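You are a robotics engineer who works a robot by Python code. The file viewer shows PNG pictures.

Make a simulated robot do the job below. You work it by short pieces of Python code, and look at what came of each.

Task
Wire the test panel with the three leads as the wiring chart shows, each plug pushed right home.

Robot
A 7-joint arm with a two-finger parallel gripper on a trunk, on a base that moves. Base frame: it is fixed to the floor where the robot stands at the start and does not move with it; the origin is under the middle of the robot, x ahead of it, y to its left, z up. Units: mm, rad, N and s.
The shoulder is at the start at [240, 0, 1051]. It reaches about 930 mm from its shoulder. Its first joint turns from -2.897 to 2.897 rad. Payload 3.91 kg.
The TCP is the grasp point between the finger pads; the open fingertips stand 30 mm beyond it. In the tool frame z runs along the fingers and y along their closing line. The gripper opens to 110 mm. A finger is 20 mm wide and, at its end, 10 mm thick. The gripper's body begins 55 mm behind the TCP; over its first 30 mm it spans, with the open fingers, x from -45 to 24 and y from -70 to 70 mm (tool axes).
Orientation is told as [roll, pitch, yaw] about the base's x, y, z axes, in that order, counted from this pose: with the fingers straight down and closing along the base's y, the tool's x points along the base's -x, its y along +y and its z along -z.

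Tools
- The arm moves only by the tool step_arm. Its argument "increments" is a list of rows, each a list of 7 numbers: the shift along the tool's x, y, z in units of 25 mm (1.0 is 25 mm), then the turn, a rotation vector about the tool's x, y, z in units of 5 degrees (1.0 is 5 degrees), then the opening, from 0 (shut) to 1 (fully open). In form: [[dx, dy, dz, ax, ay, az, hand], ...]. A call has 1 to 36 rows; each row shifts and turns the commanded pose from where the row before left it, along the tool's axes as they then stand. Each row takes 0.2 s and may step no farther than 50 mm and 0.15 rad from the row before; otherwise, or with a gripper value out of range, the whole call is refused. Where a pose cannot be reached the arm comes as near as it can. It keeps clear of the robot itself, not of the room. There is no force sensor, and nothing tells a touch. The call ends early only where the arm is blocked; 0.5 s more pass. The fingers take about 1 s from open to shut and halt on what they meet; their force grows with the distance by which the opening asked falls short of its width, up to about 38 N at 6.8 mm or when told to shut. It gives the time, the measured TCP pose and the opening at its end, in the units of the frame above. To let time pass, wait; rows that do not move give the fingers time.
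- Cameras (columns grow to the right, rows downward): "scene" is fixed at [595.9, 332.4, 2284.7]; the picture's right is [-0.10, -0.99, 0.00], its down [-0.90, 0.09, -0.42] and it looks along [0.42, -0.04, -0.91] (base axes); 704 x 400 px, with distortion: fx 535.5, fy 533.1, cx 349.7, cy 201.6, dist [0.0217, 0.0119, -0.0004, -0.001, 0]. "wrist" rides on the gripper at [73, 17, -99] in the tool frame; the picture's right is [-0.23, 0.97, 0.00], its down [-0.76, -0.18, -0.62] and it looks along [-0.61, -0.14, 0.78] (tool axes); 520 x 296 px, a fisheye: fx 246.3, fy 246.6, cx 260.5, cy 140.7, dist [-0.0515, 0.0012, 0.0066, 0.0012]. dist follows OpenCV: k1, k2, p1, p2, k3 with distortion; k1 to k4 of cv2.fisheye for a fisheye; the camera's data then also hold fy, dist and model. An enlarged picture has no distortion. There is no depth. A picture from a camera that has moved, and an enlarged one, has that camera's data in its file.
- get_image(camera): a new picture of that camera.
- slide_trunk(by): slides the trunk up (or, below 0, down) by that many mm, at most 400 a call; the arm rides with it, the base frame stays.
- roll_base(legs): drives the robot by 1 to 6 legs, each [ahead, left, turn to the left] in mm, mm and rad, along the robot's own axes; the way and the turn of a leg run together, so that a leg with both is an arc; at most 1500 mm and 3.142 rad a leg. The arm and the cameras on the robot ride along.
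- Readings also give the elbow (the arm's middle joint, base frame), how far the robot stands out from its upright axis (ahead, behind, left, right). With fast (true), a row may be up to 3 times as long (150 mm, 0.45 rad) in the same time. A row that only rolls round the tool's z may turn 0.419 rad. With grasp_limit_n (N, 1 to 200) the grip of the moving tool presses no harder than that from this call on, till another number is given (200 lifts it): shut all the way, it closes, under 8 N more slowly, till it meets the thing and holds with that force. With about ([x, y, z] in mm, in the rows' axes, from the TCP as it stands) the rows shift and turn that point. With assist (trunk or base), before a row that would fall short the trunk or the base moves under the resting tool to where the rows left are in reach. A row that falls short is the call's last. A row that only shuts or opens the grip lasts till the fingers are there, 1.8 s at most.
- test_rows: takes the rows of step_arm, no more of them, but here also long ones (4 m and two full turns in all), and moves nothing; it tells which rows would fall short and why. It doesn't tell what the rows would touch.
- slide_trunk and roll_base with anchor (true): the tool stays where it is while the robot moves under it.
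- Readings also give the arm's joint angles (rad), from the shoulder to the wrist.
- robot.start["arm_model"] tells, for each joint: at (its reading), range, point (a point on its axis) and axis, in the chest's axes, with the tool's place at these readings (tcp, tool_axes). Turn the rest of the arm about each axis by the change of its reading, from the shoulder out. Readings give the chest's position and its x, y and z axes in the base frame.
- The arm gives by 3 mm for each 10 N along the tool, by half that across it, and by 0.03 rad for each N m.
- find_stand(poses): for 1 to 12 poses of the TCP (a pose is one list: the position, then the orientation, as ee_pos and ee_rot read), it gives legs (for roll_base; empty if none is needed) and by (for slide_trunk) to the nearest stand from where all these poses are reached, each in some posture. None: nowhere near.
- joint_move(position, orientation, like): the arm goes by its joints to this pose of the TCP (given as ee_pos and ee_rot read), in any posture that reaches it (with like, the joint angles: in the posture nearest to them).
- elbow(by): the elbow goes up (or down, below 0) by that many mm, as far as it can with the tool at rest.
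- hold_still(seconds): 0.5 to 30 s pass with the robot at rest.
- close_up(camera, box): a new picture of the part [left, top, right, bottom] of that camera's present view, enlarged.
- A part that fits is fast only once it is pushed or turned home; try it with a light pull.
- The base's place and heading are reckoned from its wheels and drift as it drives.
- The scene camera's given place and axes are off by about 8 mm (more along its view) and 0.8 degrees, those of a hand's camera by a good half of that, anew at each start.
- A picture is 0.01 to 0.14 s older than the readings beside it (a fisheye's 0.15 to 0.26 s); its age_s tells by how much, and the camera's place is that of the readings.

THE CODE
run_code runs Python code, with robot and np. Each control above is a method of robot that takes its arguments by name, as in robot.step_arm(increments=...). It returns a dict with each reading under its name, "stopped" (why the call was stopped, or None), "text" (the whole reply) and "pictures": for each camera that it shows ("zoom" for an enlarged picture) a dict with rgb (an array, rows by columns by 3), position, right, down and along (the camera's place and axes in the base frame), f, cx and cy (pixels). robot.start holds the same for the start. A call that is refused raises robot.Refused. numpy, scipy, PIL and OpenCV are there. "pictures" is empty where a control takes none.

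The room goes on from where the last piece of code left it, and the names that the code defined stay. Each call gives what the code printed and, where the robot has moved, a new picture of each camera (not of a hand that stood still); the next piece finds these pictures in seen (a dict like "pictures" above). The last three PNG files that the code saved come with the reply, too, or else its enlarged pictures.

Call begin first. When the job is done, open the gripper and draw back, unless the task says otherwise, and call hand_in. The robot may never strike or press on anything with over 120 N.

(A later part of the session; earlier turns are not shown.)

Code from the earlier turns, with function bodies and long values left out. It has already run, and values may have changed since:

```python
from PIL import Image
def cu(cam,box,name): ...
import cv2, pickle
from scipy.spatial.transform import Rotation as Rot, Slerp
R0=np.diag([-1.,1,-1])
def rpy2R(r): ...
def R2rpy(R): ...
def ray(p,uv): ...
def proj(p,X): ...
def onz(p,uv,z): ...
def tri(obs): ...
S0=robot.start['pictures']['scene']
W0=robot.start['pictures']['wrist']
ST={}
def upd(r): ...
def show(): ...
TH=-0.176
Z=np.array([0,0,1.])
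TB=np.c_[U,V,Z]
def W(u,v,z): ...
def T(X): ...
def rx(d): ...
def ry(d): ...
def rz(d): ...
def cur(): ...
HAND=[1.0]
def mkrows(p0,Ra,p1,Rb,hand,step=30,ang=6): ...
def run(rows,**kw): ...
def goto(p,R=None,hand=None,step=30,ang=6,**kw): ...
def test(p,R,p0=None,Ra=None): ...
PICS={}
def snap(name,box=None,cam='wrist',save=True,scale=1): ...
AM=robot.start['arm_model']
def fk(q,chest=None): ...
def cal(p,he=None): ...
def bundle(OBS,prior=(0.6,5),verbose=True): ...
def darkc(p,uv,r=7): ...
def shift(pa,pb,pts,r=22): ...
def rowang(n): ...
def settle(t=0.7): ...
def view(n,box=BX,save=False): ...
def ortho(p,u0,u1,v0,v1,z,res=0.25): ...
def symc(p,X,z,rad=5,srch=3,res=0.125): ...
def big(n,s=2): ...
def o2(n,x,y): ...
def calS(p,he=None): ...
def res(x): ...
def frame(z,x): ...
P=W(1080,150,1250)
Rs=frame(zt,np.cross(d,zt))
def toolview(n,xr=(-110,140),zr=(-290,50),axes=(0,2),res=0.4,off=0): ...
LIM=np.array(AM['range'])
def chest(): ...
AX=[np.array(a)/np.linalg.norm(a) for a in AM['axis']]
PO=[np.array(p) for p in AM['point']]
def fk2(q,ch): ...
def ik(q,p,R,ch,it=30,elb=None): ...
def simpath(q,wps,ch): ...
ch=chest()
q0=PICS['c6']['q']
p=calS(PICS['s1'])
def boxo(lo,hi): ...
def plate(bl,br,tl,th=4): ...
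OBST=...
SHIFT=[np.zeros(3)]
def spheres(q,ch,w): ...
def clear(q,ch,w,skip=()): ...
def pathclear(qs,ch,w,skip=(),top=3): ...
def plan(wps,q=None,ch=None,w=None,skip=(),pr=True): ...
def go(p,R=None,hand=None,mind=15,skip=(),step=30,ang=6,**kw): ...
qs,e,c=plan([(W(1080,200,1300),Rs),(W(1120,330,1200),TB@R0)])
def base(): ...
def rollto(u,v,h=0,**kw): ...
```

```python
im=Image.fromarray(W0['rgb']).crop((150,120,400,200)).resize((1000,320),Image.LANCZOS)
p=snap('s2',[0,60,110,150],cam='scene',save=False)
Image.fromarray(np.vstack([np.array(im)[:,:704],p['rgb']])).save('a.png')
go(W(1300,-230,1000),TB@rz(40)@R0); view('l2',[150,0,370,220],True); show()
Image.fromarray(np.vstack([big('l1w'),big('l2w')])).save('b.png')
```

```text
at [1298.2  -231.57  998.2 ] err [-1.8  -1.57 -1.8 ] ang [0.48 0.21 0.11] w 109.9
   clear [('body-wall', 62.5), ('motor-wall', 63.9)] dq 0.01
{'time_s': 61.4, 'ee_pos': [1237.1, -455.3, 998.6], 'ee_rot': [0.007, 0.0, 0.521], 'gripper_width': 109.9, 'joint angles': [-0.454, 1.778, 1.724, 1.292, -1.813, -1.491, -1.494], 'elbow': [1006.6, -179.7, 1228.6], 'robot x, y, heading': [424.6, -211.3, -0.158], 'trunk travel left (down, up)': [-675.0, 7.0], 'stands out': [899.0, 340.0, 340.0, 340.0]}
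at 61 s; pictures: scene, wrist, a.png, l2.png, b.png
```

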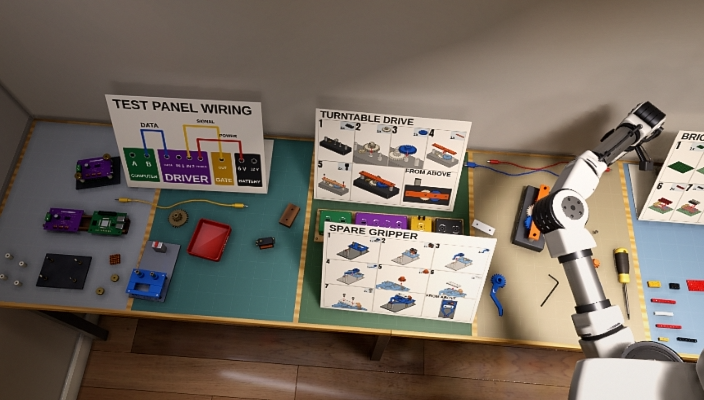

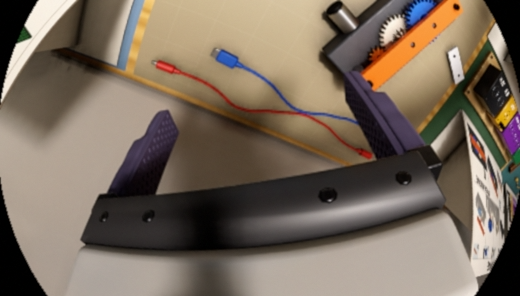

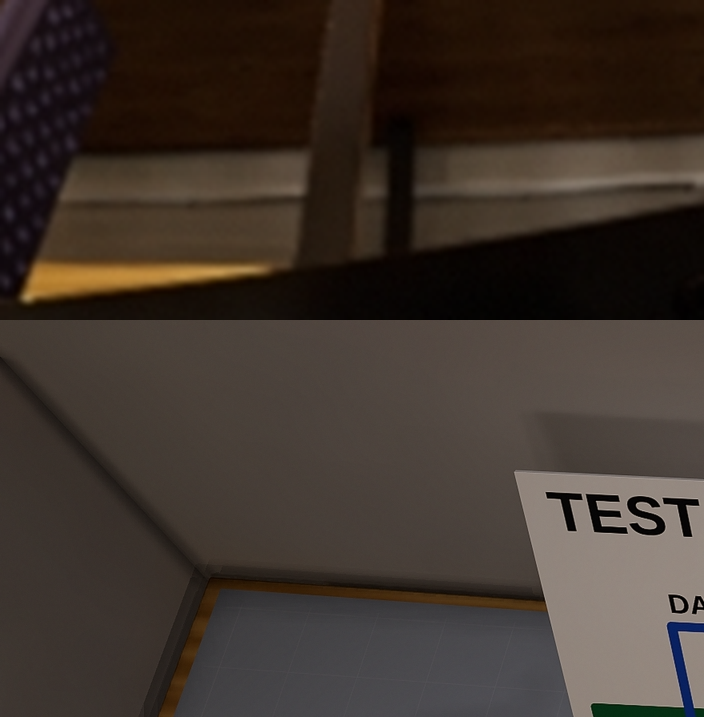

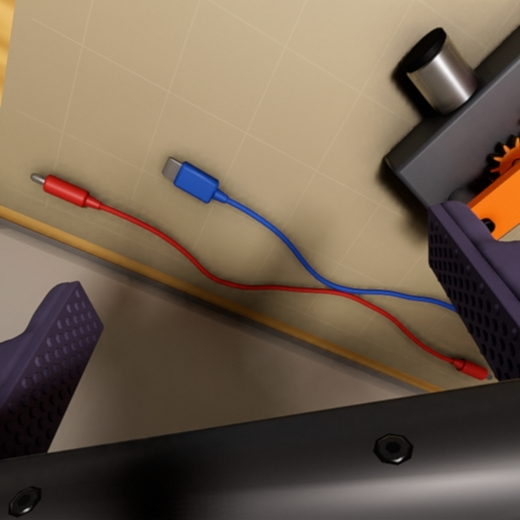

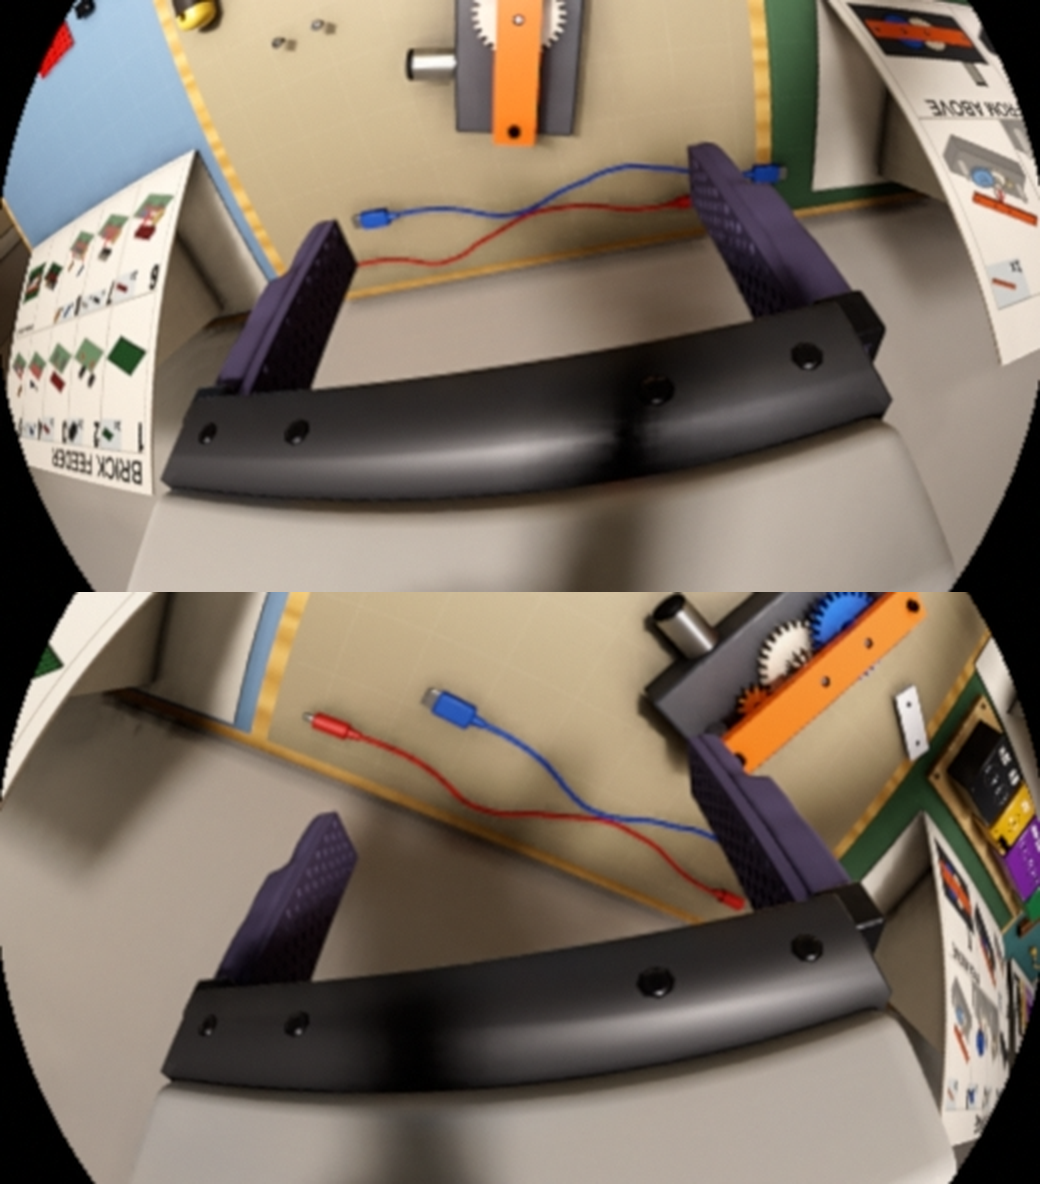

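```python
w0=cal(dict(W0,cam='wrist'))
for x,y in [(200,152),(500,143),(680,136)]: print('skirt',T(onz(w0,(150+x/4-.4,120+y/4-.4),0)))
print('corner',T(onz(calS(PICS['s2']),(207,574-320),802)),T(onz(calS(PICS['s2']),(209,579-320),802)))
def o1(n,x,y): return (cal(PICS[n]),(x,y))
for n,o in dict(btip=[o1('l1',97,285),o1('l2',165,165)],brear=[o1('l1',134,280),o1('l2',216,191)],bsr=[o1('l1',145,277),o1('l2',229,199)],
 tc=[o1('l1',198,198),o1('l2',385,161)],bolt=[o2('l1w',514,131),o2('l2w',736,762)],
 brick_bl=[o2('l1w',193,151),(calS(S0),(637,220))],brick_tl=[o2('l1w',152,494),(calS(S0),(679,131))],tt_br=[o2('l1w',826,-3+592),o2('l2w',925,812)]).items():
    X,e=tri(o);print(n,T(X),np.round(e,1))
for n,uv in dict(edge1=(0,220),edge2=(400,388),rtip=(31,177),rfront=(46,184),rrear=(88,199),rsr=(101,206)).items(): print(n,T(onz(cal(PICS['l2']),uv,802 if 'edge' in n else 807)))
for n,uv in dict(tl=(313,201),).items(): print(n,T(onz(cal(PICS['l1']),uv,830)))
p=cal(PICS['l2']);im,us,vs=ortho(p,1300,1430,-380,-180,807,0.2);Image.fromarray(im).save('a.png')
```

```text
skirt [1409.    -28.93    0.  ]
skirt [1409.69  463.22    0.  ]
skirt [1411.18  757.66    0.  ]
corner [1416.73 1476.76  802.  ] [1412.67 1473.99  802.  ]
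btip [1337.05 -273.16  803.28] [0.5 0.5]
brear [1337.98 -238.08  804.59] [0.3 0.3]
bsr [1339.17 -228.3   802.19] [0.3 0.3]
tc [1272.45 -156.98  819.05] [2. 2.]
bolt [1266.6  -109.77  867.61] [1.5 1.5]
brick_bl [1212.89 -388.2   818.09] [2.4 2.4]
brick_tl [1361.99 -393.62 1064.39] [2. 2.]
tt_br [1213.39 -108.59 1085.77] [80.9 80.9]
edge1 [1422.85 -359.51  802.  ]
edge2 [1427.26  -19.19  802.  ]
rtip [1381.19 -344.83  807.  ]
rfront [1381.42 -335.64  807.  ]
rrear [1379.05 -309.71  807.  ]
rsr [1379.85 -301.04  807.  ]
tl [1291.45  -72.16  830.  ]
at 61 s; pictures: a.png
```

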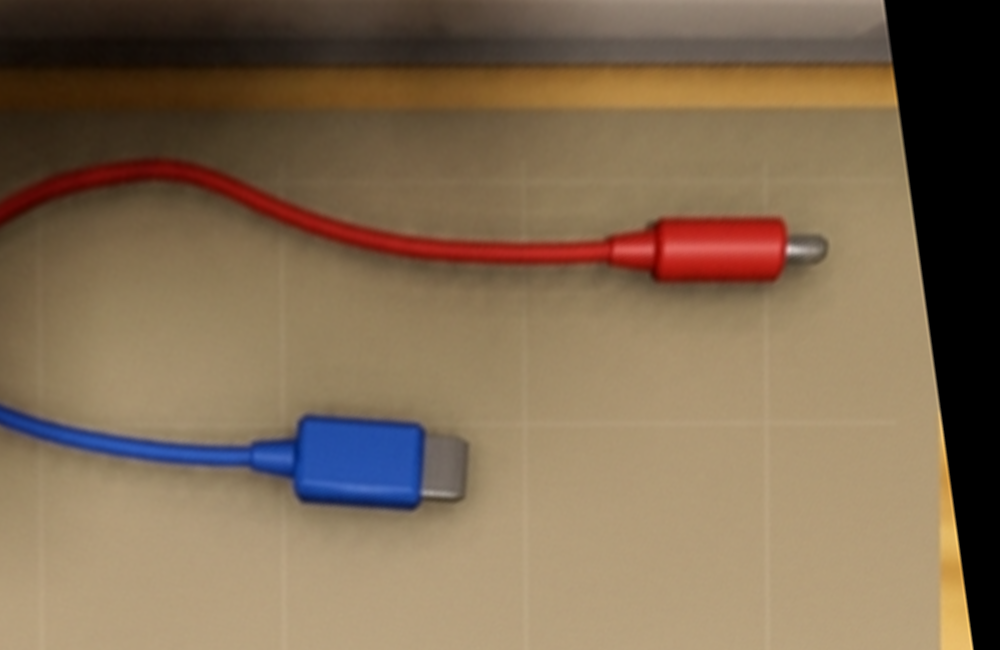

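```python
TZ=801
OBST['wall']=boxo((1421,-1500,0),(1600,1500,2500));OBST['table']=boxo((825,-1500,740),(1420,1500,TZ))
OBST['brick']=plate((1205.,-388,802),(1205,-800,802),(1360,-388,1064))
s0=calS(S0)
for n,uv,z in [('turn',(511,243),825),('turn',(541,251),825),('turn',(555,194),825),('turn',(528,185),825),('wood',(289,203),815),('wood',(301,208),815),('wood',(290,228),815),('wood',(278,222),815),('servo',(255,240),815),('servo',(274,238),815),('servo',(274,247),815),('white',(477,220),805),('white',(496,229),805),('white',(472,227),805),('white',(491,235),805),('tray',(231,226),820),('tray',(217,262),820),('tray',(200,219),820),('gear',(178,217),810)]: print(n,T(onz(s0,uv,z)))
def obox(c,yaw,h): return (np.array(c,float),rz(yaw),np.array(h,float))
OBST['turn']=obox((1195,-92,815),-14,(92,46,15));OBST['turnbar']=obox((1195,-92,836),-14,(90,30,37))
def pickR(az,th):  # az: direction the plug points (deg, table frame); camera under
    d=TB@np.array([np.cos(np.radians(az)),np.sin(np.radians(az)),0]);s,c=np.sin(np.radians(th)),np.cos(np.radians(th))
    return frame(d*s-Z*c,-d*c-Z*s)
def insR(az,tilt): # az: side to which the hand leans; camera on top
    h=TB@np.array([np.cos(np.radians(az)),np.sin(np.radians(az)),0]);s,c=np.sin(np.radians(tilt)),np.cos(np.radians(tilt))
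    return frame(-h*s-Z*c,-h*c+Z*s)
def pickP(X,R,gap=1.0):  # TCP so that the fingertip's low corner is gap above the bench, under X
    low=R@np.array([10,0,30.]);X=np.array(X,float);d=R[:,2]*[1,1,0];d/=np.linalg.norm(d)
    return np.r_[X[:2],TZ+gap]-low
Rp=pickR(-90,53);Pp=pickP(W(1337.5,-251,0),Rp);print(T(Pp))
for mid in ([(W(1280,-230,1000),TB@rz(-90)@R0)],):
    qs,e,c=plan(mid+[(Pp+[0,0,120],Rp)],w=40)
    qs,e,c=plan([(Pp,Rp)],q=qs[-1],w=40,skip=[('finger','table')])
qpick=qs[-1]
```

```text
turn [1104.78  -11.05  825.  ]
turn [1087.35  -95.17  825.  ]
turn [1273.12 -150.45  825.  ]
turn [1296.82  -71.72  825.  ]
wood [1182.12  638.81  815.  ]
wood [1168.87  601.63  815.  ]
wood [1102.85  626.19  815.  ]
wood [1118.76  663.22  815.  ]
servo [1057.74  721.38  815.  ]
servo [1068.24  668.13  815.  ]
servo [1040.94  664.45  815.  ]
white [1177.56   79.7   805.  ]
white [1153.26   24.56  805.  ]
white [1153.81   94.96  805.  ]
white [1132.98   39.93  805.  ]
tray [1093.21  795.48  820.  ]
tray [982.09 816.06 820.  ]
tray [1107.65  888.01  820.  ]
gear [1112.65  955.68  810.  ]
[1337.5  -233.06  828.04]
plan err 0.0 q [-0.6   1.26  1.3   1.08 -2.03 -1.3   1.25] limit margin 0.39 j 2 elbow [ 994.17   43.49 1057.19] [('elbow-front', -13.5), ('fore-front', -4.3), ('body-wall', 13.5), ('wrist-wall', 33.7)]
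plan err 0.0 q [-0.53  1.12  1.34  0.89 -2.01 -1.25  1.47] limit margin 0.71 j 6 elbow [ 990.     12.65 1009.  ] [('elbow-front', -13.5), ('body-turnbar', -1.9), ('fore-front', 0.2), ('cam-table', 13.4)]
at 61 s; pictures: none, as the robot has not moved
```

```python
for uv in [(543.5,192),(533.5,237)]: print(T(onz(s0,uv,867)))
OBST['turnbar']=obox((1190,-92,836),-13,(92,14,37));OBST['turngear']=obox((1190,-92,830),-13,(60,34,22))
def chest_at(u,v,h,z):
    C=TB@rz(np.degrees(h));return (W(u,v,z)+C@[139.4,1,0],C)
print(chest(),chest_at(*base(),1159))
def swivel(q,ch,by):
    q=np.array(q,float);p,R,pts,_=fk2(q,ch);z0=pts[3][2];out=[q]
    for i in range(200):
        a,Ra,pts,ax=fk2(q,ch);J=np.r_[np.cross(ax,a-pts).T/1000,ax.T*.3];n=np.linalg.svd(J)[2][-1]
        g=np.cross(ax[:3],pts[3]-pts[:3])[:,2]@n[:3]
        if abs(g)<8 or (pts[3][2]-z0-by)*np.sign(by)>=0: break
        q2=q+n*np.sign(g*by)*.03
        if (q2<LIM[:,0]+.03).any() or (q2>LIM[:,1]-.03).any(): break
        q,_=ik(q2,p,R,ch);out.append(q)
    return np.array(out)
def margin(q): return float(np.minimum(q-LIM[:,0],LIM[:,1]-q).min())
ARM=('upper','elbow','fore','wrist')
def armclear(q,ch,w=30):
    c=clear(q,ch,w);k=min((k for k in c if k[0] in ARM),key=lambda k:c[k]);return k,round(c[k])
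for u in (455,490):
 for v in (-133,-230,-330):
  for z in (1159,1080):
    ch=chest_at(u,v,0.018,z);q,e=ik(qpick,Pp,Rp,ch,it=80)
    qq=swivel(q,ch,300)
    print(u,v,z,'e%.0f'%e,[(int(fk2(x,ch)[2][3][2]),round(margin(x),2),armclear(x,ch)) for x in qq[[0,len(qq)//2,-1]]])
```

```text
[1255.42 -100.44  867.  ]
[1111.47  -61.79  867.  ]
(array([ 560.3, -230.8, 1158.7]), array([[ 0.99,  0.16,  0.  ],
       [-0.16,  0.99,  0.  ],
       [ 0.  ,  0.  ,  1.  ]])) (array([ 562.42, -232.25, 1159.  ]), array([[ 0.99,  0.16,  0.  ],
       [-0.16,  0.99,  0.  ],
       [ 0.  ,  0.  ,  1.  ]]))
455 -133 1159 e0 [(1008, 0.76, (('elbow', 'front'), 9)), (1054, 0.46, (('elbow', 'front'), 7)), (1097, 0.05, (('elbow', 'front'), 6))]
455 -133 1080 e0 [(959, 0.73, (('elbow', 'front'), -8)), (1016, 0.45, (('elbow', 'front'), -17)), (1070, 0.03, (('elbow', 'front'), -16))]
455 -230 1159 e0 [(1017, 0.62, (('wrist', 'wall'), 40)), (1054, 0.44, (('wrist', 'wall'), 38)), (1091, 0.04, (('wrist', 'wall'), 35))]
455 -230 1080 e0 [(966, 0.59, (('fore', 'turnbar'), 36)), (1015, 0.44, (('wrist', 'wall'), 41)), (1062, 0.05, (('wrist', 'wall'), 38))]
455 -330 1159 e0 [(1049, 0.26, (('wrist', 'wall'), 33)), (1055, 0.26, (('wrist', 'wall'), 33)), (1062, 0.04, (('wrist', 'wall'), 31))]
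455 -330 1080 e0 [(985, 0.41, (('wrist', 'wall'), 39)), (1016, 0.42, (('wrist', 'wall'), 37)), (1046, 0.05, (('wrist', 'wall'), 35))]
490 -133 1159 e0 [(992, 0.81, (('elbow', 'front'), -22)), (1057, 0.48, (('elbow', 'front'), -30)), (1115, 0.03, (('elbow', 'front'), -15))]
490 -133 1080 e0 [(946, 0.77, (('elbow', 'front'), -18)), (1017, 0.48, (('elbow', 'front'), -41)), (1083, 0.05, (('elbow', 'front'), -43))]
490 -230 1159 e0 [(999, 0.66, (('wrist', 'wall'), 40)), (1057, 0.46, (('elbow', 'front'), 38)), (1109, 0.05, (('wrist', 'wall'), 35))]
490 -230 1080 e0 [(950, 0.63, (('elbow', 'front'), 27)), (1018, 0.44, (('elbow', 'front'), 18)), (1079, 0.04, (('elbow', 'front'), 20))]
490 -330 1159 e0 [(1017, 0.5, (('wrist', 'wall'), 38)), (1058, 0.43, (('wrist', 'wall'), 36)), (1097, 0.04, (('wrist', 'wall'), 33))]
490 -330 1080 e0 [(965, 0.47, (('fore', 'turnbar'), 29)), (1018, 0.42, (('wrist', 'wall'), 39)), (1068, 0.04, (('wrist', 'wall'), 35))]
at 61 s; pictures: none, as the robot has not moved
```

```python
go(W(1240,-130,1060),TB@rz(-20)@R0)
rollto(465,-255); show()
wp=[(W(1280,-230,1020),TB@rz(-90)@R0),(Pp+W(-15,20,110),Rp)]
qs,e,c=plan(wp,w=40); qs,e,c=plan([(Pp,Rp)],q=qs[-1],w=40,skip=[('finger','table')])
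```

```text
at [1239.15 -130.25 1060.4 ] err [-0.85 -0.25  0.4 ] ang [-0.06 -0.1   0.06] w 109.9
   clear [('body-wall', 60.1), ('motor-wall', 61.6)] dq 0.01
base [ 462.4  -251.62    0.02]
{'time_s': 65.8, 'ee_pos': [1187.1, -465.1, 1059.4], 'ee_rot': [-0.002, -0.003, -0.521], 'gripper_width': 109.9, 'joint angles': [-0.787, 1.812, 1.546, 1.58, -1.812, -1.59, -0.433], 'elbow': [951.3, -191.8, 1248.7], 'robot x, y, heading': [411.2, -328.7, -0.157], 'trunk travel left (down, up)': [-677.0, 6.0], 'stands out': [839.0, 340.0, 340.0, 340.0]}
plan err 0.0 q [-0.8   1.24  1.3   1.05 -2.07 -1.47  1.42] limit margin 0.35 j 2 elbow [ 962.16  -19.31 1053.86] [('body-wall', 28.5), ('fore-front', 50.9), ('wrist-wall', 52.7), ('elbow-front', 53.0)]
plan err 0.0 q [-0.66  1.14  1.33  0.79 -2.03 -1.41  1.63] limit margin 0.54 j 6 elbow [ 981.94  -67.66 1017.54] [('body-turnbar', 6.5), ('cam-table', 13.4), ('body-wall', 13.5), ('body-turn', 18.2)]
at 66 s; pictures: scene, wrist
```

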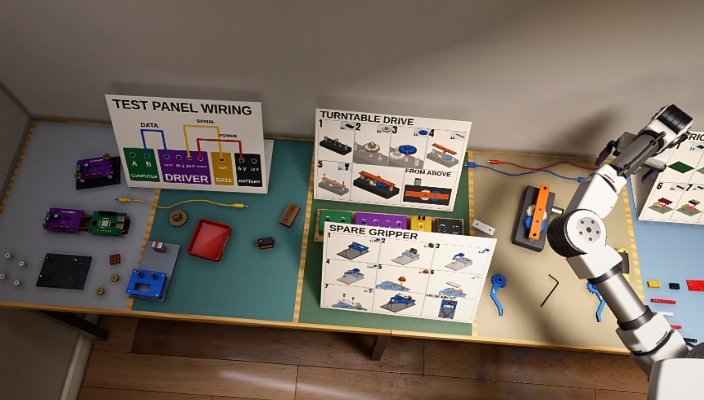

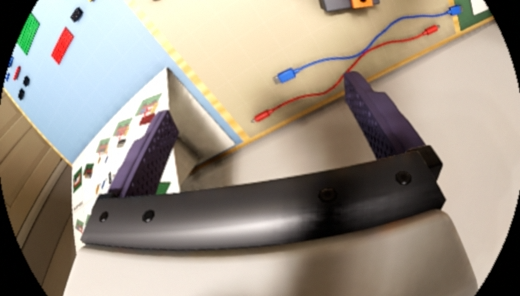

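```python
def lookat(n,X,half=45,save=True,hold=True):
    if hold: settle()
    w=snap(n+'w',None,save=False);c=proj(cal(w),X)
    c=np.clip(c,[half,half],[520-half,296-half])
    return cal(snap(n,[int(c[0]-half),int(c[1]-half),int(c[0]+half),int(c[1]+half)],save=save))
Xb=W(1337.5,-251,805)
lookat('b1',Xb,43)
go(W(1300,-230,1000),TB@rz(-90)@R0,hand=0.6); lookat('b2',Xb,43)
go(W(1320,-300,900),TB@rz(-90)@ry(0)@R0) if False else None
go(W(1322,-215,920),pickR(-90,15)@np.eye(3) if False else TB@rz(-90)@R0); lookat('b3',Xb,43); show()
```

```text
at [1297.47 -229.77 1001.1 ] err [-2.53  0.23  1.1 ] ang [ 0.2  -0.21 -0.18] w 66.3
   clear [('finger-wall', 48.1), ('body-wall', 51.0)] dq 0.01
at [1321.48 -215.14  917.5 ] err [-0.52 -0.14 -2.5 ] ang [ 0.28  0.24 -0.07] w 66.3
   clear [('body-wall', 29.0), ('wrist-wall', 43.3)] dq 0.01
{'time_s': 72.0, 'ee_pos': [1263.6, -443.0, 917.7], 'ee_rot': [-0.005, 0.004, -1.748], 'gripper_width': 66.3, 'joint angles': [-0.665, 1.56, 1.66, 1.26, -1.587, -1.487, 0.995], 'elbow': [978.6, -222.0, 1154.8], 'robot x, y, heading': [411.2, -329.1, -0.157], 'trunk travel left (down, up)': [-677.0, 6.0], 'stands out': [918.0, 340.0, 340.0, 340.0]}
at 72 s; pictures: scene, wrist, b1.png, b2.png, b3.png
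```

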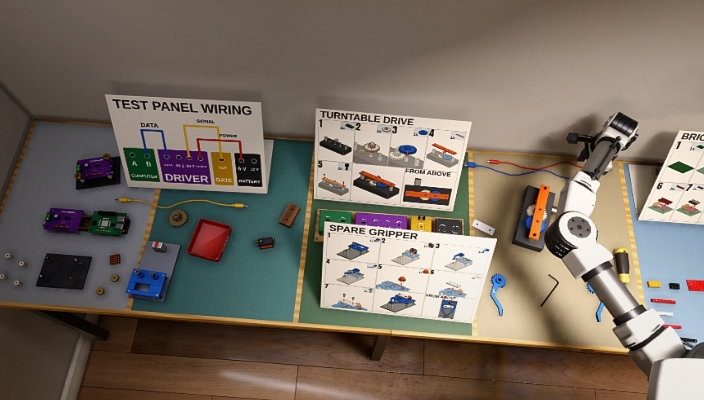

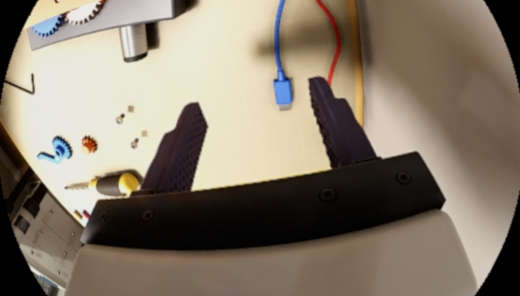

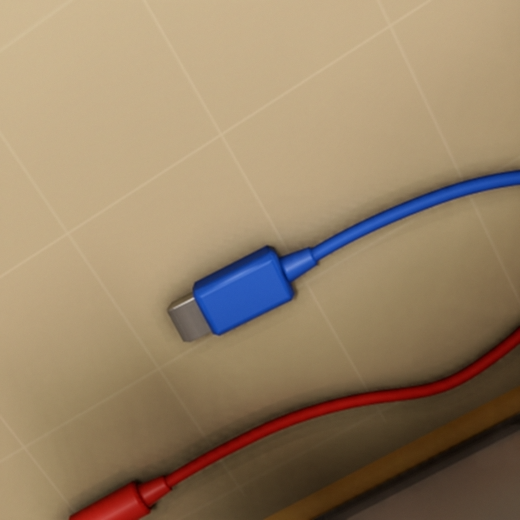

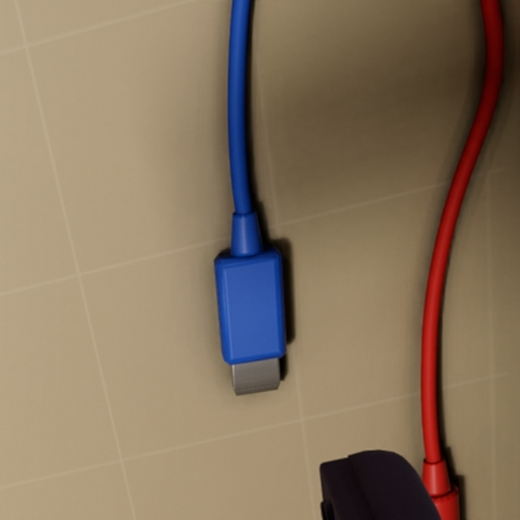

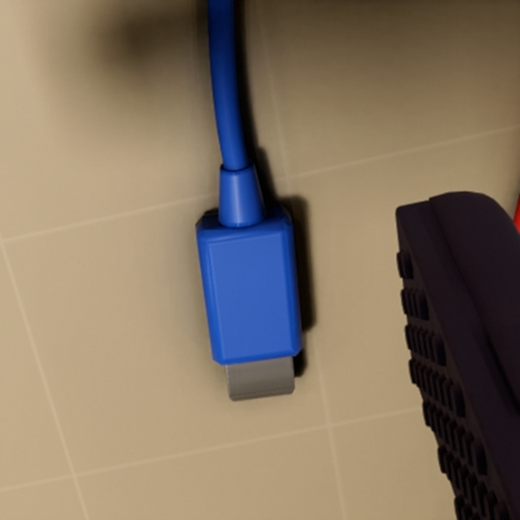

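```python
for n,o in dict(g1=[o1('b1',160,370),o1('b2',300,421),o1('b3',328,428)],g2=[o1('b1',66,234),o1('b2',121,461),o1('b3',75,476)],g3=[o1('b1',222,134),o1('b2',78,275),o1('b3',3,241)],
  sr=[o1('b1',314,255),o1('b2',243,216),o1('b3',237,173)],ftop=[o1('b1',209,310),o1('b2',254,360),o1('b3',258,358)],rtop=[o1('b1',281,276),o1('b2',253,264),o1('b3',251,237)],tip=[o1('b1',178,324),o1('b2',257,391),o1('b3',262,397)]).items():
    X,e=tri(o);print(n,T(X),np.round(e,1))
ims=[ortho(cal(PICS[n]),1315,1365,-290,-210,808,0.1)[0] for n in('b1','b3')]
Image.fromarray(np.vstack(ims)).save('a.png')
```

```text
g1 [1347.47 -286.54  802.05] [0.7 0.7 1.1]
g2 [1298.28 -287.92  799.83] [0.5 0.5 1. ]
g3 [1297.96 -237.57  800.23] [0.3 0.7 0.9]
sr [1339.12 -231.68  806.32] [0.2 0.8 0.7]
ftop [1336.85 -264.66  808.53] [0.7 1.3 0.6]
rtop [1339.58 -242.54  807.06] [0.6 1.1 0.6]
tip [1336.58 -274.27  805.94] [0.2 0.9 0.8]
at 72 s; pictures: a.png
```

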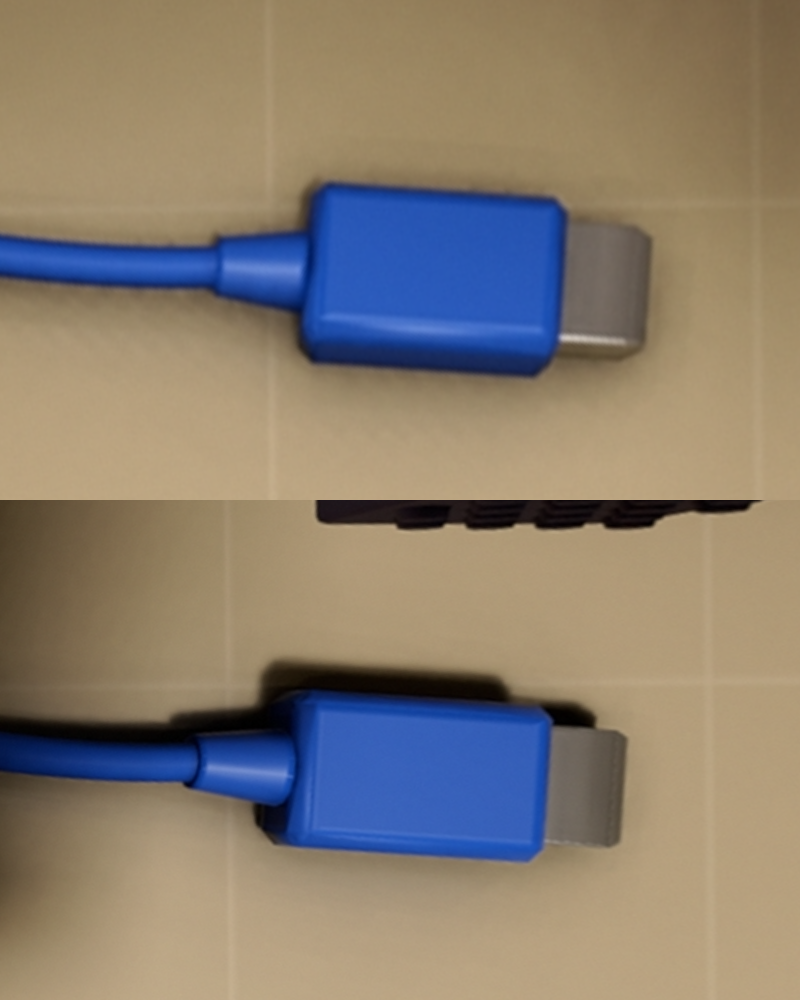

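```python
TZ=800.5;OBST['table']=boxo((825,-1500,740),(1420,1500,TZ))
Rp=pickR(-93,53);Pp=pickP(W(1337.5,-250.3,0),Rp,0.5);print(T(Pp))
go(W(1322,-225,960),TB@rz(-90)@R0,hand=0.3)
go(Pp+W(-10,0,110),Rp)
go(Pp+W(0,0,35),Rp,mind=8,step=15); show()
p=lookat('b4',Xb+[0,0,18],50)
def mark(n,pts,col=(255,0,0),p=None,out=None):
    p=cal(PICS[n]) if p is None else p;im=p['rgb'].copy()
    for X in pts:
        u,v=proj(p,X);cv2.drawMarker(im,(int(round(u)),int(round(v))),col,cv2.MARKER_CROSS,9,1)
    Image.fromarray(im).save((out or n)+'.png')
def tips():
    P,R=cur();w=ST['gripper_width'];return [P+R@np.array([x,s*w/2,30]) for x in(-10,10) for s in(-1,1)]
mark('b4',tips()+[W(1338.5,-231.7,804.5),W(1336.3,-274.5,804.5)])
snap('s3',[520,120,650,230],cam='scene');
```

```text
[1338.44 -232.38  827.04]
at [1322.99 -223.61  960.  ] err [0.99 1.39 0.  ] ang [-0.21  0.15 -0.13] w 33.0
   clear [('body-wall', 27.8), ('wrist-wall', 41.9)] dq 0.02
at [1330.12 -232.29  938.7 ] err [1.68 0.09 1.66] ang [-0.18 -0.03  0.44] w 33.0
   clear [('body-wall', 17.6), ('wrist-wall', 38.7)] dq 0.01
Traceback (most recent call last):
  File "code32", line 6, in <module>
    go(Pp+W(0,0,35),Rp,mind=8,step=15); show()
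    ~~^^^^^^^^^^^^^^^^^^^^^^^^^^^^^^^^
  File "code23", line 50, in go
    if e>2 or c[0][1]<mind: raise RuntimeError('unsafe %s %s'%(e,c))
                            ^^^^^^^^^^^^^^^^^^^^^^^^^^^^^^^^^^^^^^^^
RuntimeError: unsafe 0.0018697832715406106 [('body-wall', 7.6), ('body-turnbar', 28.6), ('cam-wall', 30.3), ('wrist-wall', 31.0)]
at 76 s; pictures: scene, wrist
```

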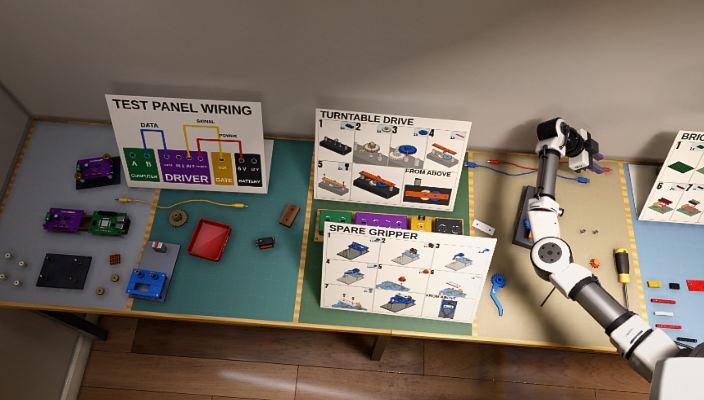

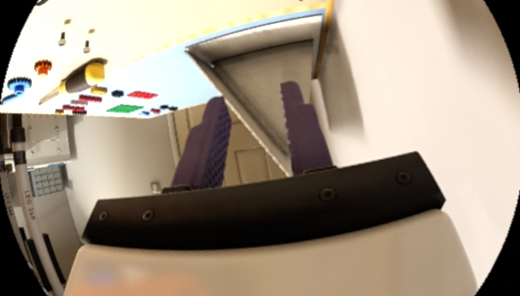

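```python
def mark(n,pts,col=(255,0,0),p=None,out=None):
    p=cal(PICS[n]) if p is None else p;im=p['rgb'].copy()
    for X in pts:
        u,v=proj(p,X);cv2.drawMarker(im,(int(round(u)),int(round(v))),col,cv2.MARKER_CROSS,9,1)
    Image.fromarray(im).save((out or n)+'.png')
def tips():
    P,R=cur();w=ST['gripper_width'];return [P+R@np.array([x,s*w/2,30]) for x in(-10,10) for s in(-1,1)]
print('edge',[T(onz(cal(PICS['b3w']),uv,TZ)) for uv in [(363,110),(361,60)]])
Rp=pickR(-91,53);Pp=pickP(W(1337.5,-250.3,0),Rp,0.5)
go(Pp+W(0,0,25),Rp,mind=8,step=15); show()
p=lookat('b4',Xb+[0,0,15],55)
mark('b4',tips()+[W(1338.5,-231.7,804.5),W(1336.3,-274.5,804.5)])
snap('s3',[520,120,650,230],cam='scene');
```

```text
edge [array([1420.39, -292.36,  800.5 ]), array([1419.23, -233.63,  800.5 ])]
at [1337.94 -233.44  853.  ] err [ 0.13 -1.08  0.96] ang [ 0.01  0.07 -0.31] w 33.0
   clear [('body-wall', 11.5), ('body-turnbar', 23.3)] dq 0.02
{'time_s': 78.4, 'ee_pos': [1276.4, -464.1, 853.0], 'ee_rot': [-0.002, -0.925, -1.768], 'gripper_width': 33.0, 'joint angles': [-0.661, 1.166, 1.299, 0.812, -2.025, -1.454, 1.597], 'elbow': [956.6, -237.3, 1027.6], 'robot x, y, heading': [411.2, -329.1, -0.157], 'trunk travel left (down, up)': [-677.0, 6.0], 'stands out': [936.0, 340.0, 340.0, 340.0]}
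at 79 s; pictures: scene, wrist, b4.png, s3.png
```

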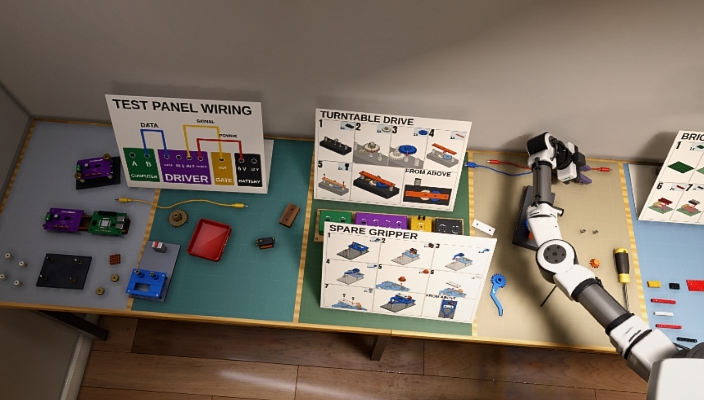

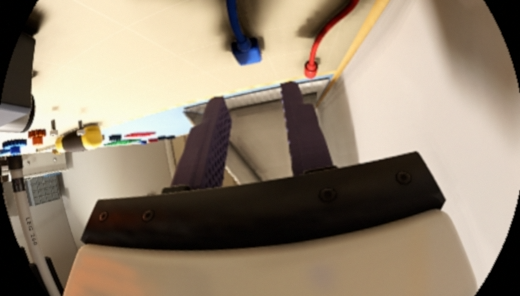

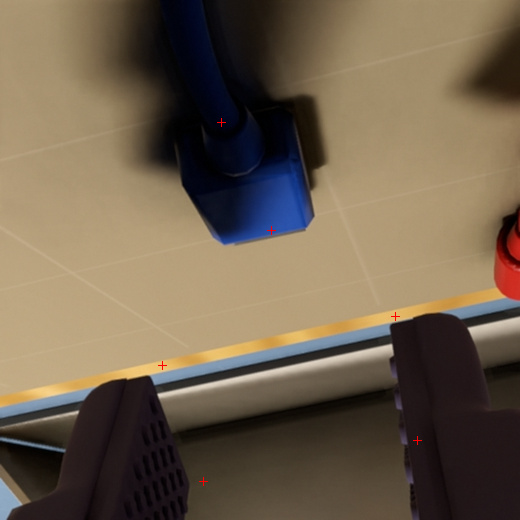

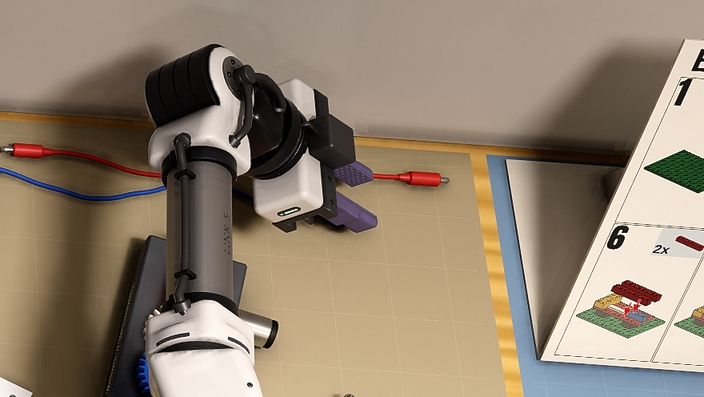

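```python
def nudge(d,hand=None,n=None,rot=None,about=None,pr=True,**kw):
    """shift by d (table frame, mm); rot = rotation vector in table frame (deg)"""
    P,R=cur();d=TB@np.array(d,float)
    if hand is not None: HAND[0]=hand
    rv=np.zeros(3) if rot is None else R.T@TB@np.array(rot,float)
    n=n or max(1,int(np.ceil(np.linalg.norm(d)/5)),int(np.ceil(np.linalg.norm(rv)/3)))
    rows=[];Rc=R.copy()
    for i in range(n):
        rows.append([*map(float,Rc.T@d/n/25),*map(float,rv/n/5),float(HAND[0])]);Rc=Rc@Rot.from_rotvec(np.radians(rv/n)).as_matrix()
    if about is not None: kw['about']=[float(x) for x in about]
    r=run(rows,**kw)
    if pr: print('nudged',T(cur()[0]-P),'at',T(cur()[0]),'w',ST['gripper_width'])
    return r
nudge([0,0.5,-24]);
p=lookat('b5',Xb+[0,0,4],43)
mark('b5',tips()+[W(1338.5,-231.7,804.5),W(1336.3,-274.5,804.5)]);print([T(x) for x in tips()])
```

```text
nudged [ -0.74   1.29 -24.2 ] at [1337.22 -232.25  828.8 ] w 33.0
[array([1319.86, -261.87,  818.59]), array([1352.86, -262.59,  818.55]), array([1320.11, -249.81,  802.64]), array([1353.1 , -250.53,  802.6 ])]
at 81 s; pictures: scene, wrist, b5.png
```

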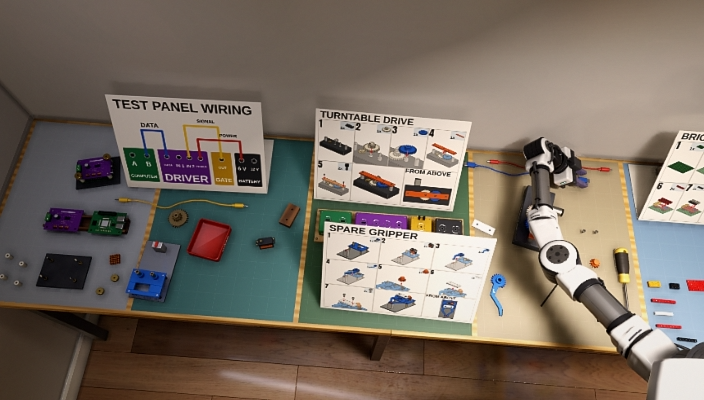

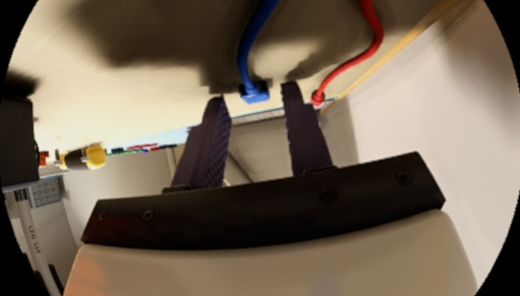

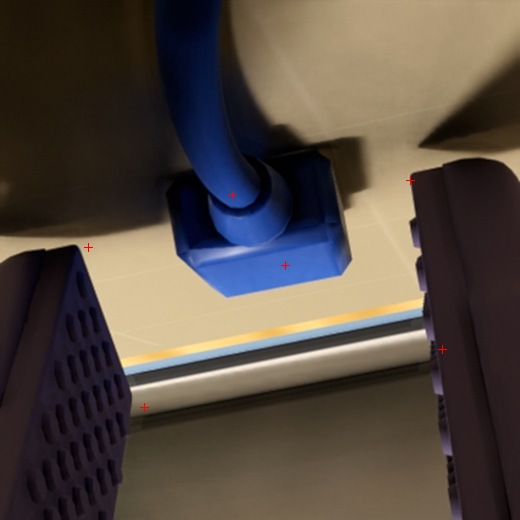

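```python
nudge([1.0,0,-2.2]);
GB=[212,50,298,136]
settle();snap('b6',GB)
nudge([0,0,0],hand=0.17);nudge([0,0,0],hand=0.0);settle();snap('b7',GB);show()
```

```text
nudged [ 2.05 -1.26 -1.6 ] at [1339.08 -233.54  827.1 ] w 33.0
nudged [0. 0. 0.] at [1339.1  -233.64  827.2 ] w 19.2
nudged [0.  0.  0.1] at [1339.1  -233.64  827.3 ] w 15.1
{'time_s': 84.7, 'ee_pos': [1277.5, -464.5, 827.3], 'ee_rot': [-0.001, -0.923, -1.768], 'gripper_width': 14.7, 'joint angles': [-0.62, 1.138, 1.286, 0.724, -2.011, -1.452, 1.663], 'elbow': [960.7, -254.1, 1019.7], 'robot x, y, heading': [411.2, -329.1, -0.157], 'trunk travel left (down, up)': [-677.0, 6.0], 'stands out': [938.0, 340.0, 340.0, 340.0]}
at 85 s; pictures: scene, wrist, b6.png, b7.png
```

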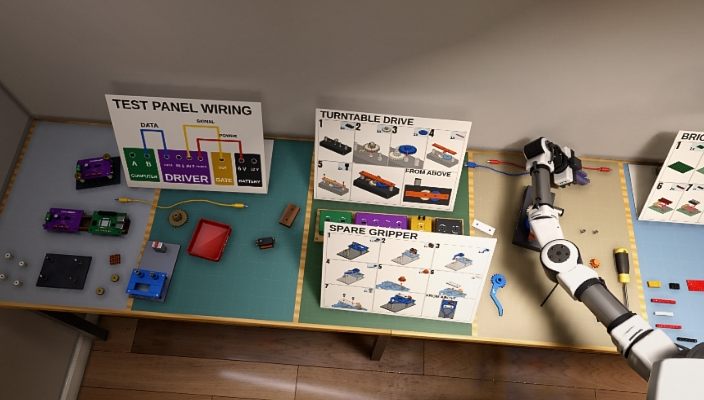

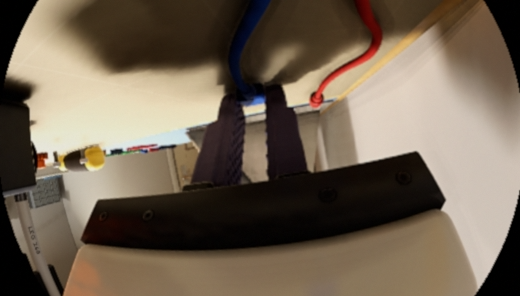

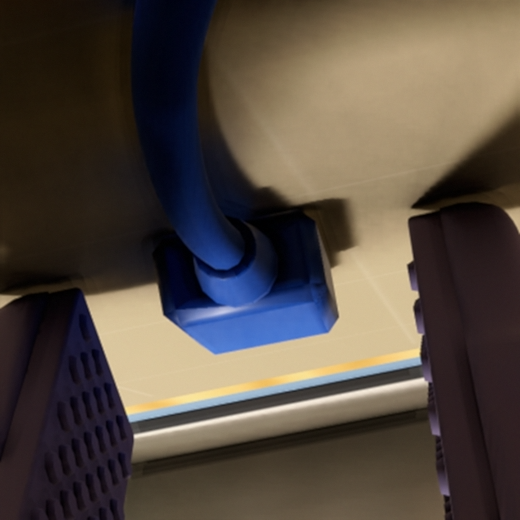

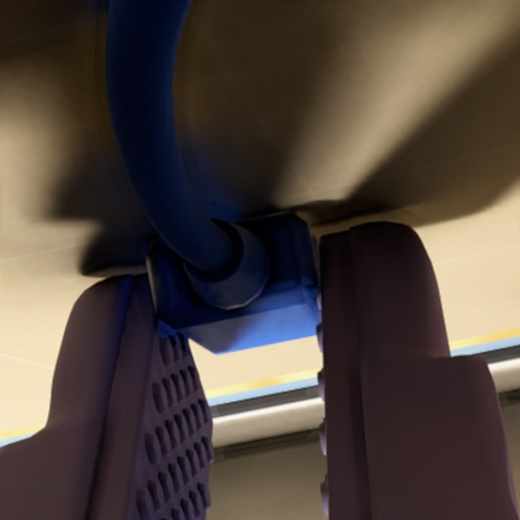

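```python
nudge([-3,0,30]);settle();snap('b8',GB)
go(W(1322,-215,960),Rp,mind=8)
go(W(1315,-170,1090),Rp);settle();snap('b9',GB);show()
snap('s3',[440,90,660,230],cam='scene');
```

```text
nudged [-3.06  0.07 28.7 ] at [1336.04 -233.58  856.  ] w 14.7
at [1321.78 -215.09  963.9 ] err [-0.22 -0.09  3.9 ] ang [ 0.01  0.07 -0.36] w 14.7
   clear [('body-wall', 12.4), ('body-turnbar', 28.8)] dq 0.02
at [1314.52 -170.27 1088.2 ] err [-0.48 -0.27 -1.8 ] ang [-0.03 -0.45  0.27] w 14.7
   clear [('body-wall', 27.4), ('wrist-wall', 48.9)] dq 0.01
{'time_s': 90.7, 'ee_pos': [1263.8, -398.1, 1087.6], 'ee_rot': [0.013, -0.924, -1.772], 'gripper_width': 14.7, 'joint angles': [-0.827, 1.442, 1.168, 1.025, -2.162, -1.655, 1.306], 'elbow': [948.9, -174.2, 1127.3], 'robot x, y, heading': [411.2, -329.1, -0.157], 'trunk travel left (down, up)': [-677.0, 6.0], 'stands out': [913.0, 340.0, 340.0, 340.0]}
at 91 s; pictures: scene, wrist, b8.png, b9.png, s3.png
```

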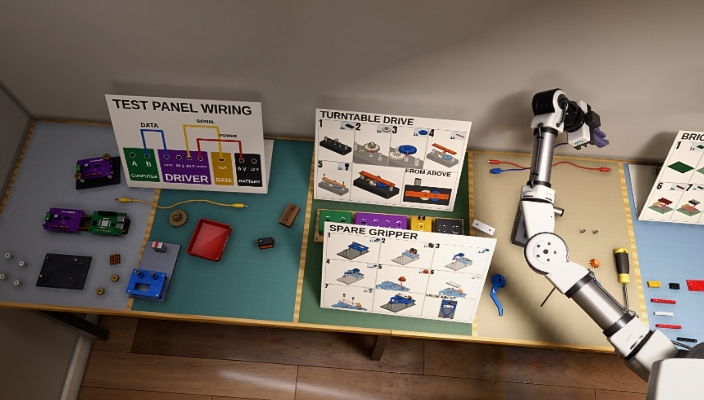

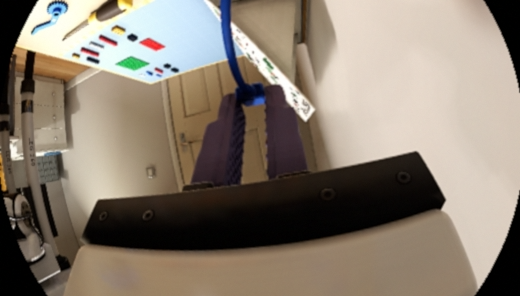

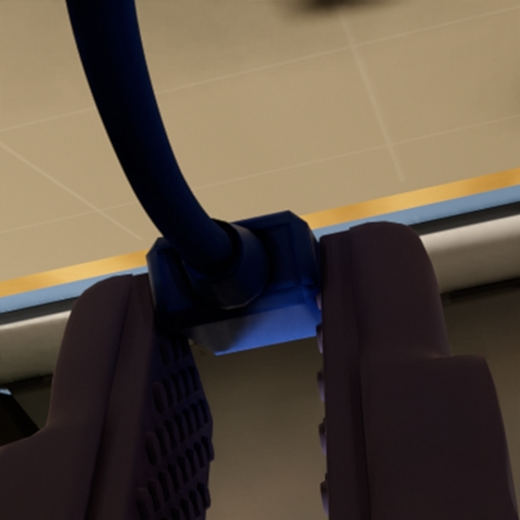

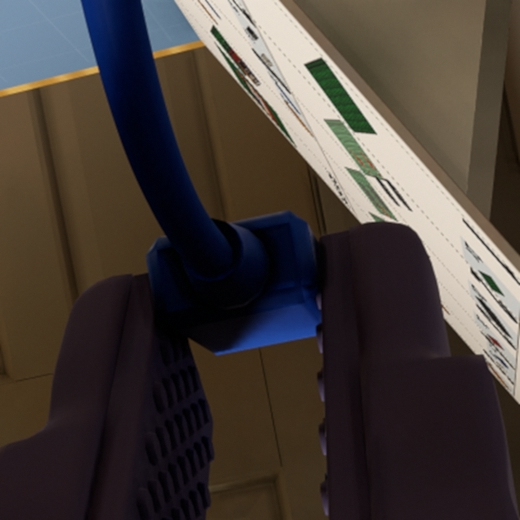

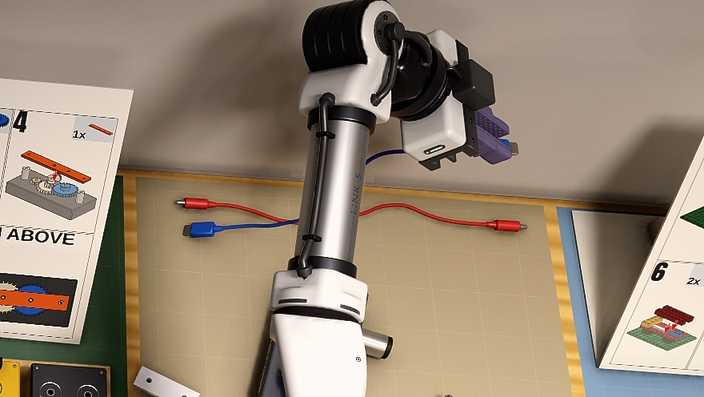

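```python
go(W(1300,-150,1200),Rp,step=15)
go(W(1270,-150,1290),Rp,step=15);settle(1.5);show()
snap('s3',[440,60,660,230],cam='scene');
```

```text
at [1300.23 -147.62 1200.4 ] err [0.23 2.38 0.4 ] ang [0.06 0.02 0.26] w 14.7
   clear [('body-wall', 35.0), ('wrist-wall', 55.6)] dq 0.02
at [1272.31 -148.83 1291.  ] err [2.31 1.17 1.  ] ang [-0.45  0.09 -0.21] w 14.7
   clear [('body-wall', 49.4), ('wrist-wall', 67.7)] dq 0.03
{'time_s': 96.2, 'ee_pos': [1226.7, -369.5, 1290.8], 'ee_rot': [0.0, -0.933, -1.768], 'gripper_width': 14.7, 'joint angles': [-0.824, 1.735, 1.023, 0.899, -2.34, -1.861, 1.122], 'elbow': [940.8, -173.8, 1238.2], 'robot x, y, heading': [411.2, -329.1, -0.157], 'trunk travel left (down, up)': [-677.0, 6.0], 'stands out': [871.0, 340.0, 340.0, 340.0]}
at 96 s; pictures: scene, wrist, s3.png
```

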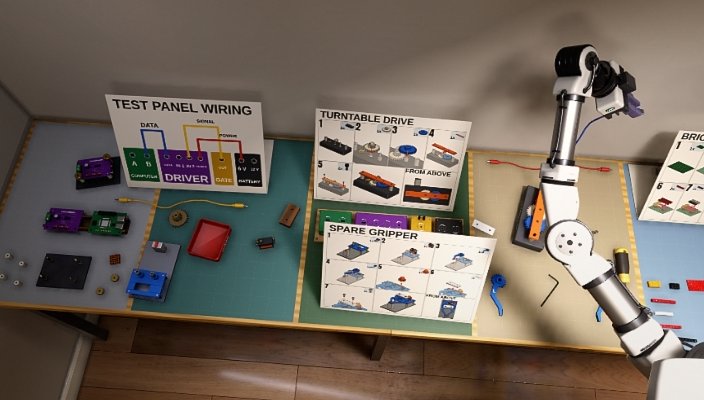

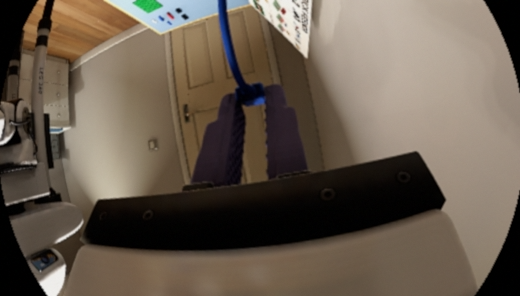

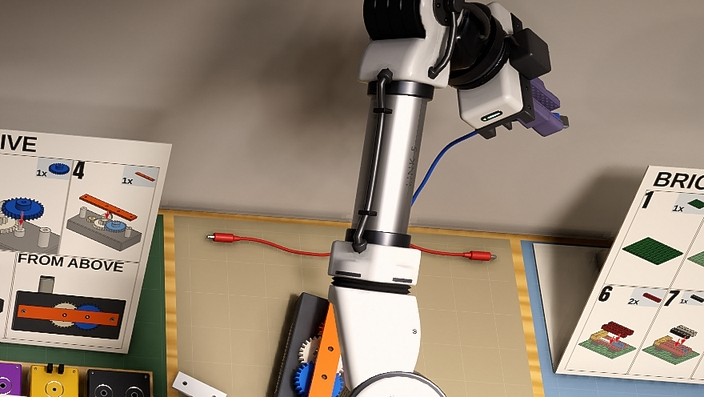

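```python
go(W(1160,-150,1300),Rp,step=15);show()
rollto(462,60);settle(2);show()
snap('s3',[380,90,580,260],cam='scene');
```

```text
at [1156.75 -150.69 1296.7 ] err [-3.25 -0.69 -3.3 ] ang [ 0.09 -0.12 -0.19] w 14.7
   clear [('body-wall', 77.2), ('wrist-wall', 92.5)] dq 0.02
{'time_s': 102.1, 'ee_pos': [1112.5, -350.9, 1296.7], 'ee_rot': [0.003, -0.923, -1.77], 'gripper_width': 14.7, 'joint angles': [-1.124, 1.625, 0.92, 1.44, -2.429, -1.758, 0.89], 'elbow': [874.7, -90.2, 1204.7], 'robot x, y, heading': [411.1, -329.1, -0.157], 'trunk travel left (down, up)': [-677.0, 6.0], 'stands out': [757.0, 340.0, 380.0, 340.0]}
base [458.5   68.44   0.02]
{'time_s': 107.5, 'ee_pos': [1168.5, -28.9, 1297.5], 'ee_rot': [0.001, -0.923, -1.763], 'gripper_width': 14.7, 'joint angles': [-1.122, 1.625, 0.922, 1.438, -2.431, -1.758, 0.89], 'elbow': [928.7, 232.1, 1201.6], 'robot x, y, heading': [463.4, -12.7, -0.153], 'trunk travel left (down, up)': [-678.0, 5.0], 'stands out': [758.0, 340.0, 379.0, 340.0]}
at 108 s; pictures: scene, wrist, s3.png
```

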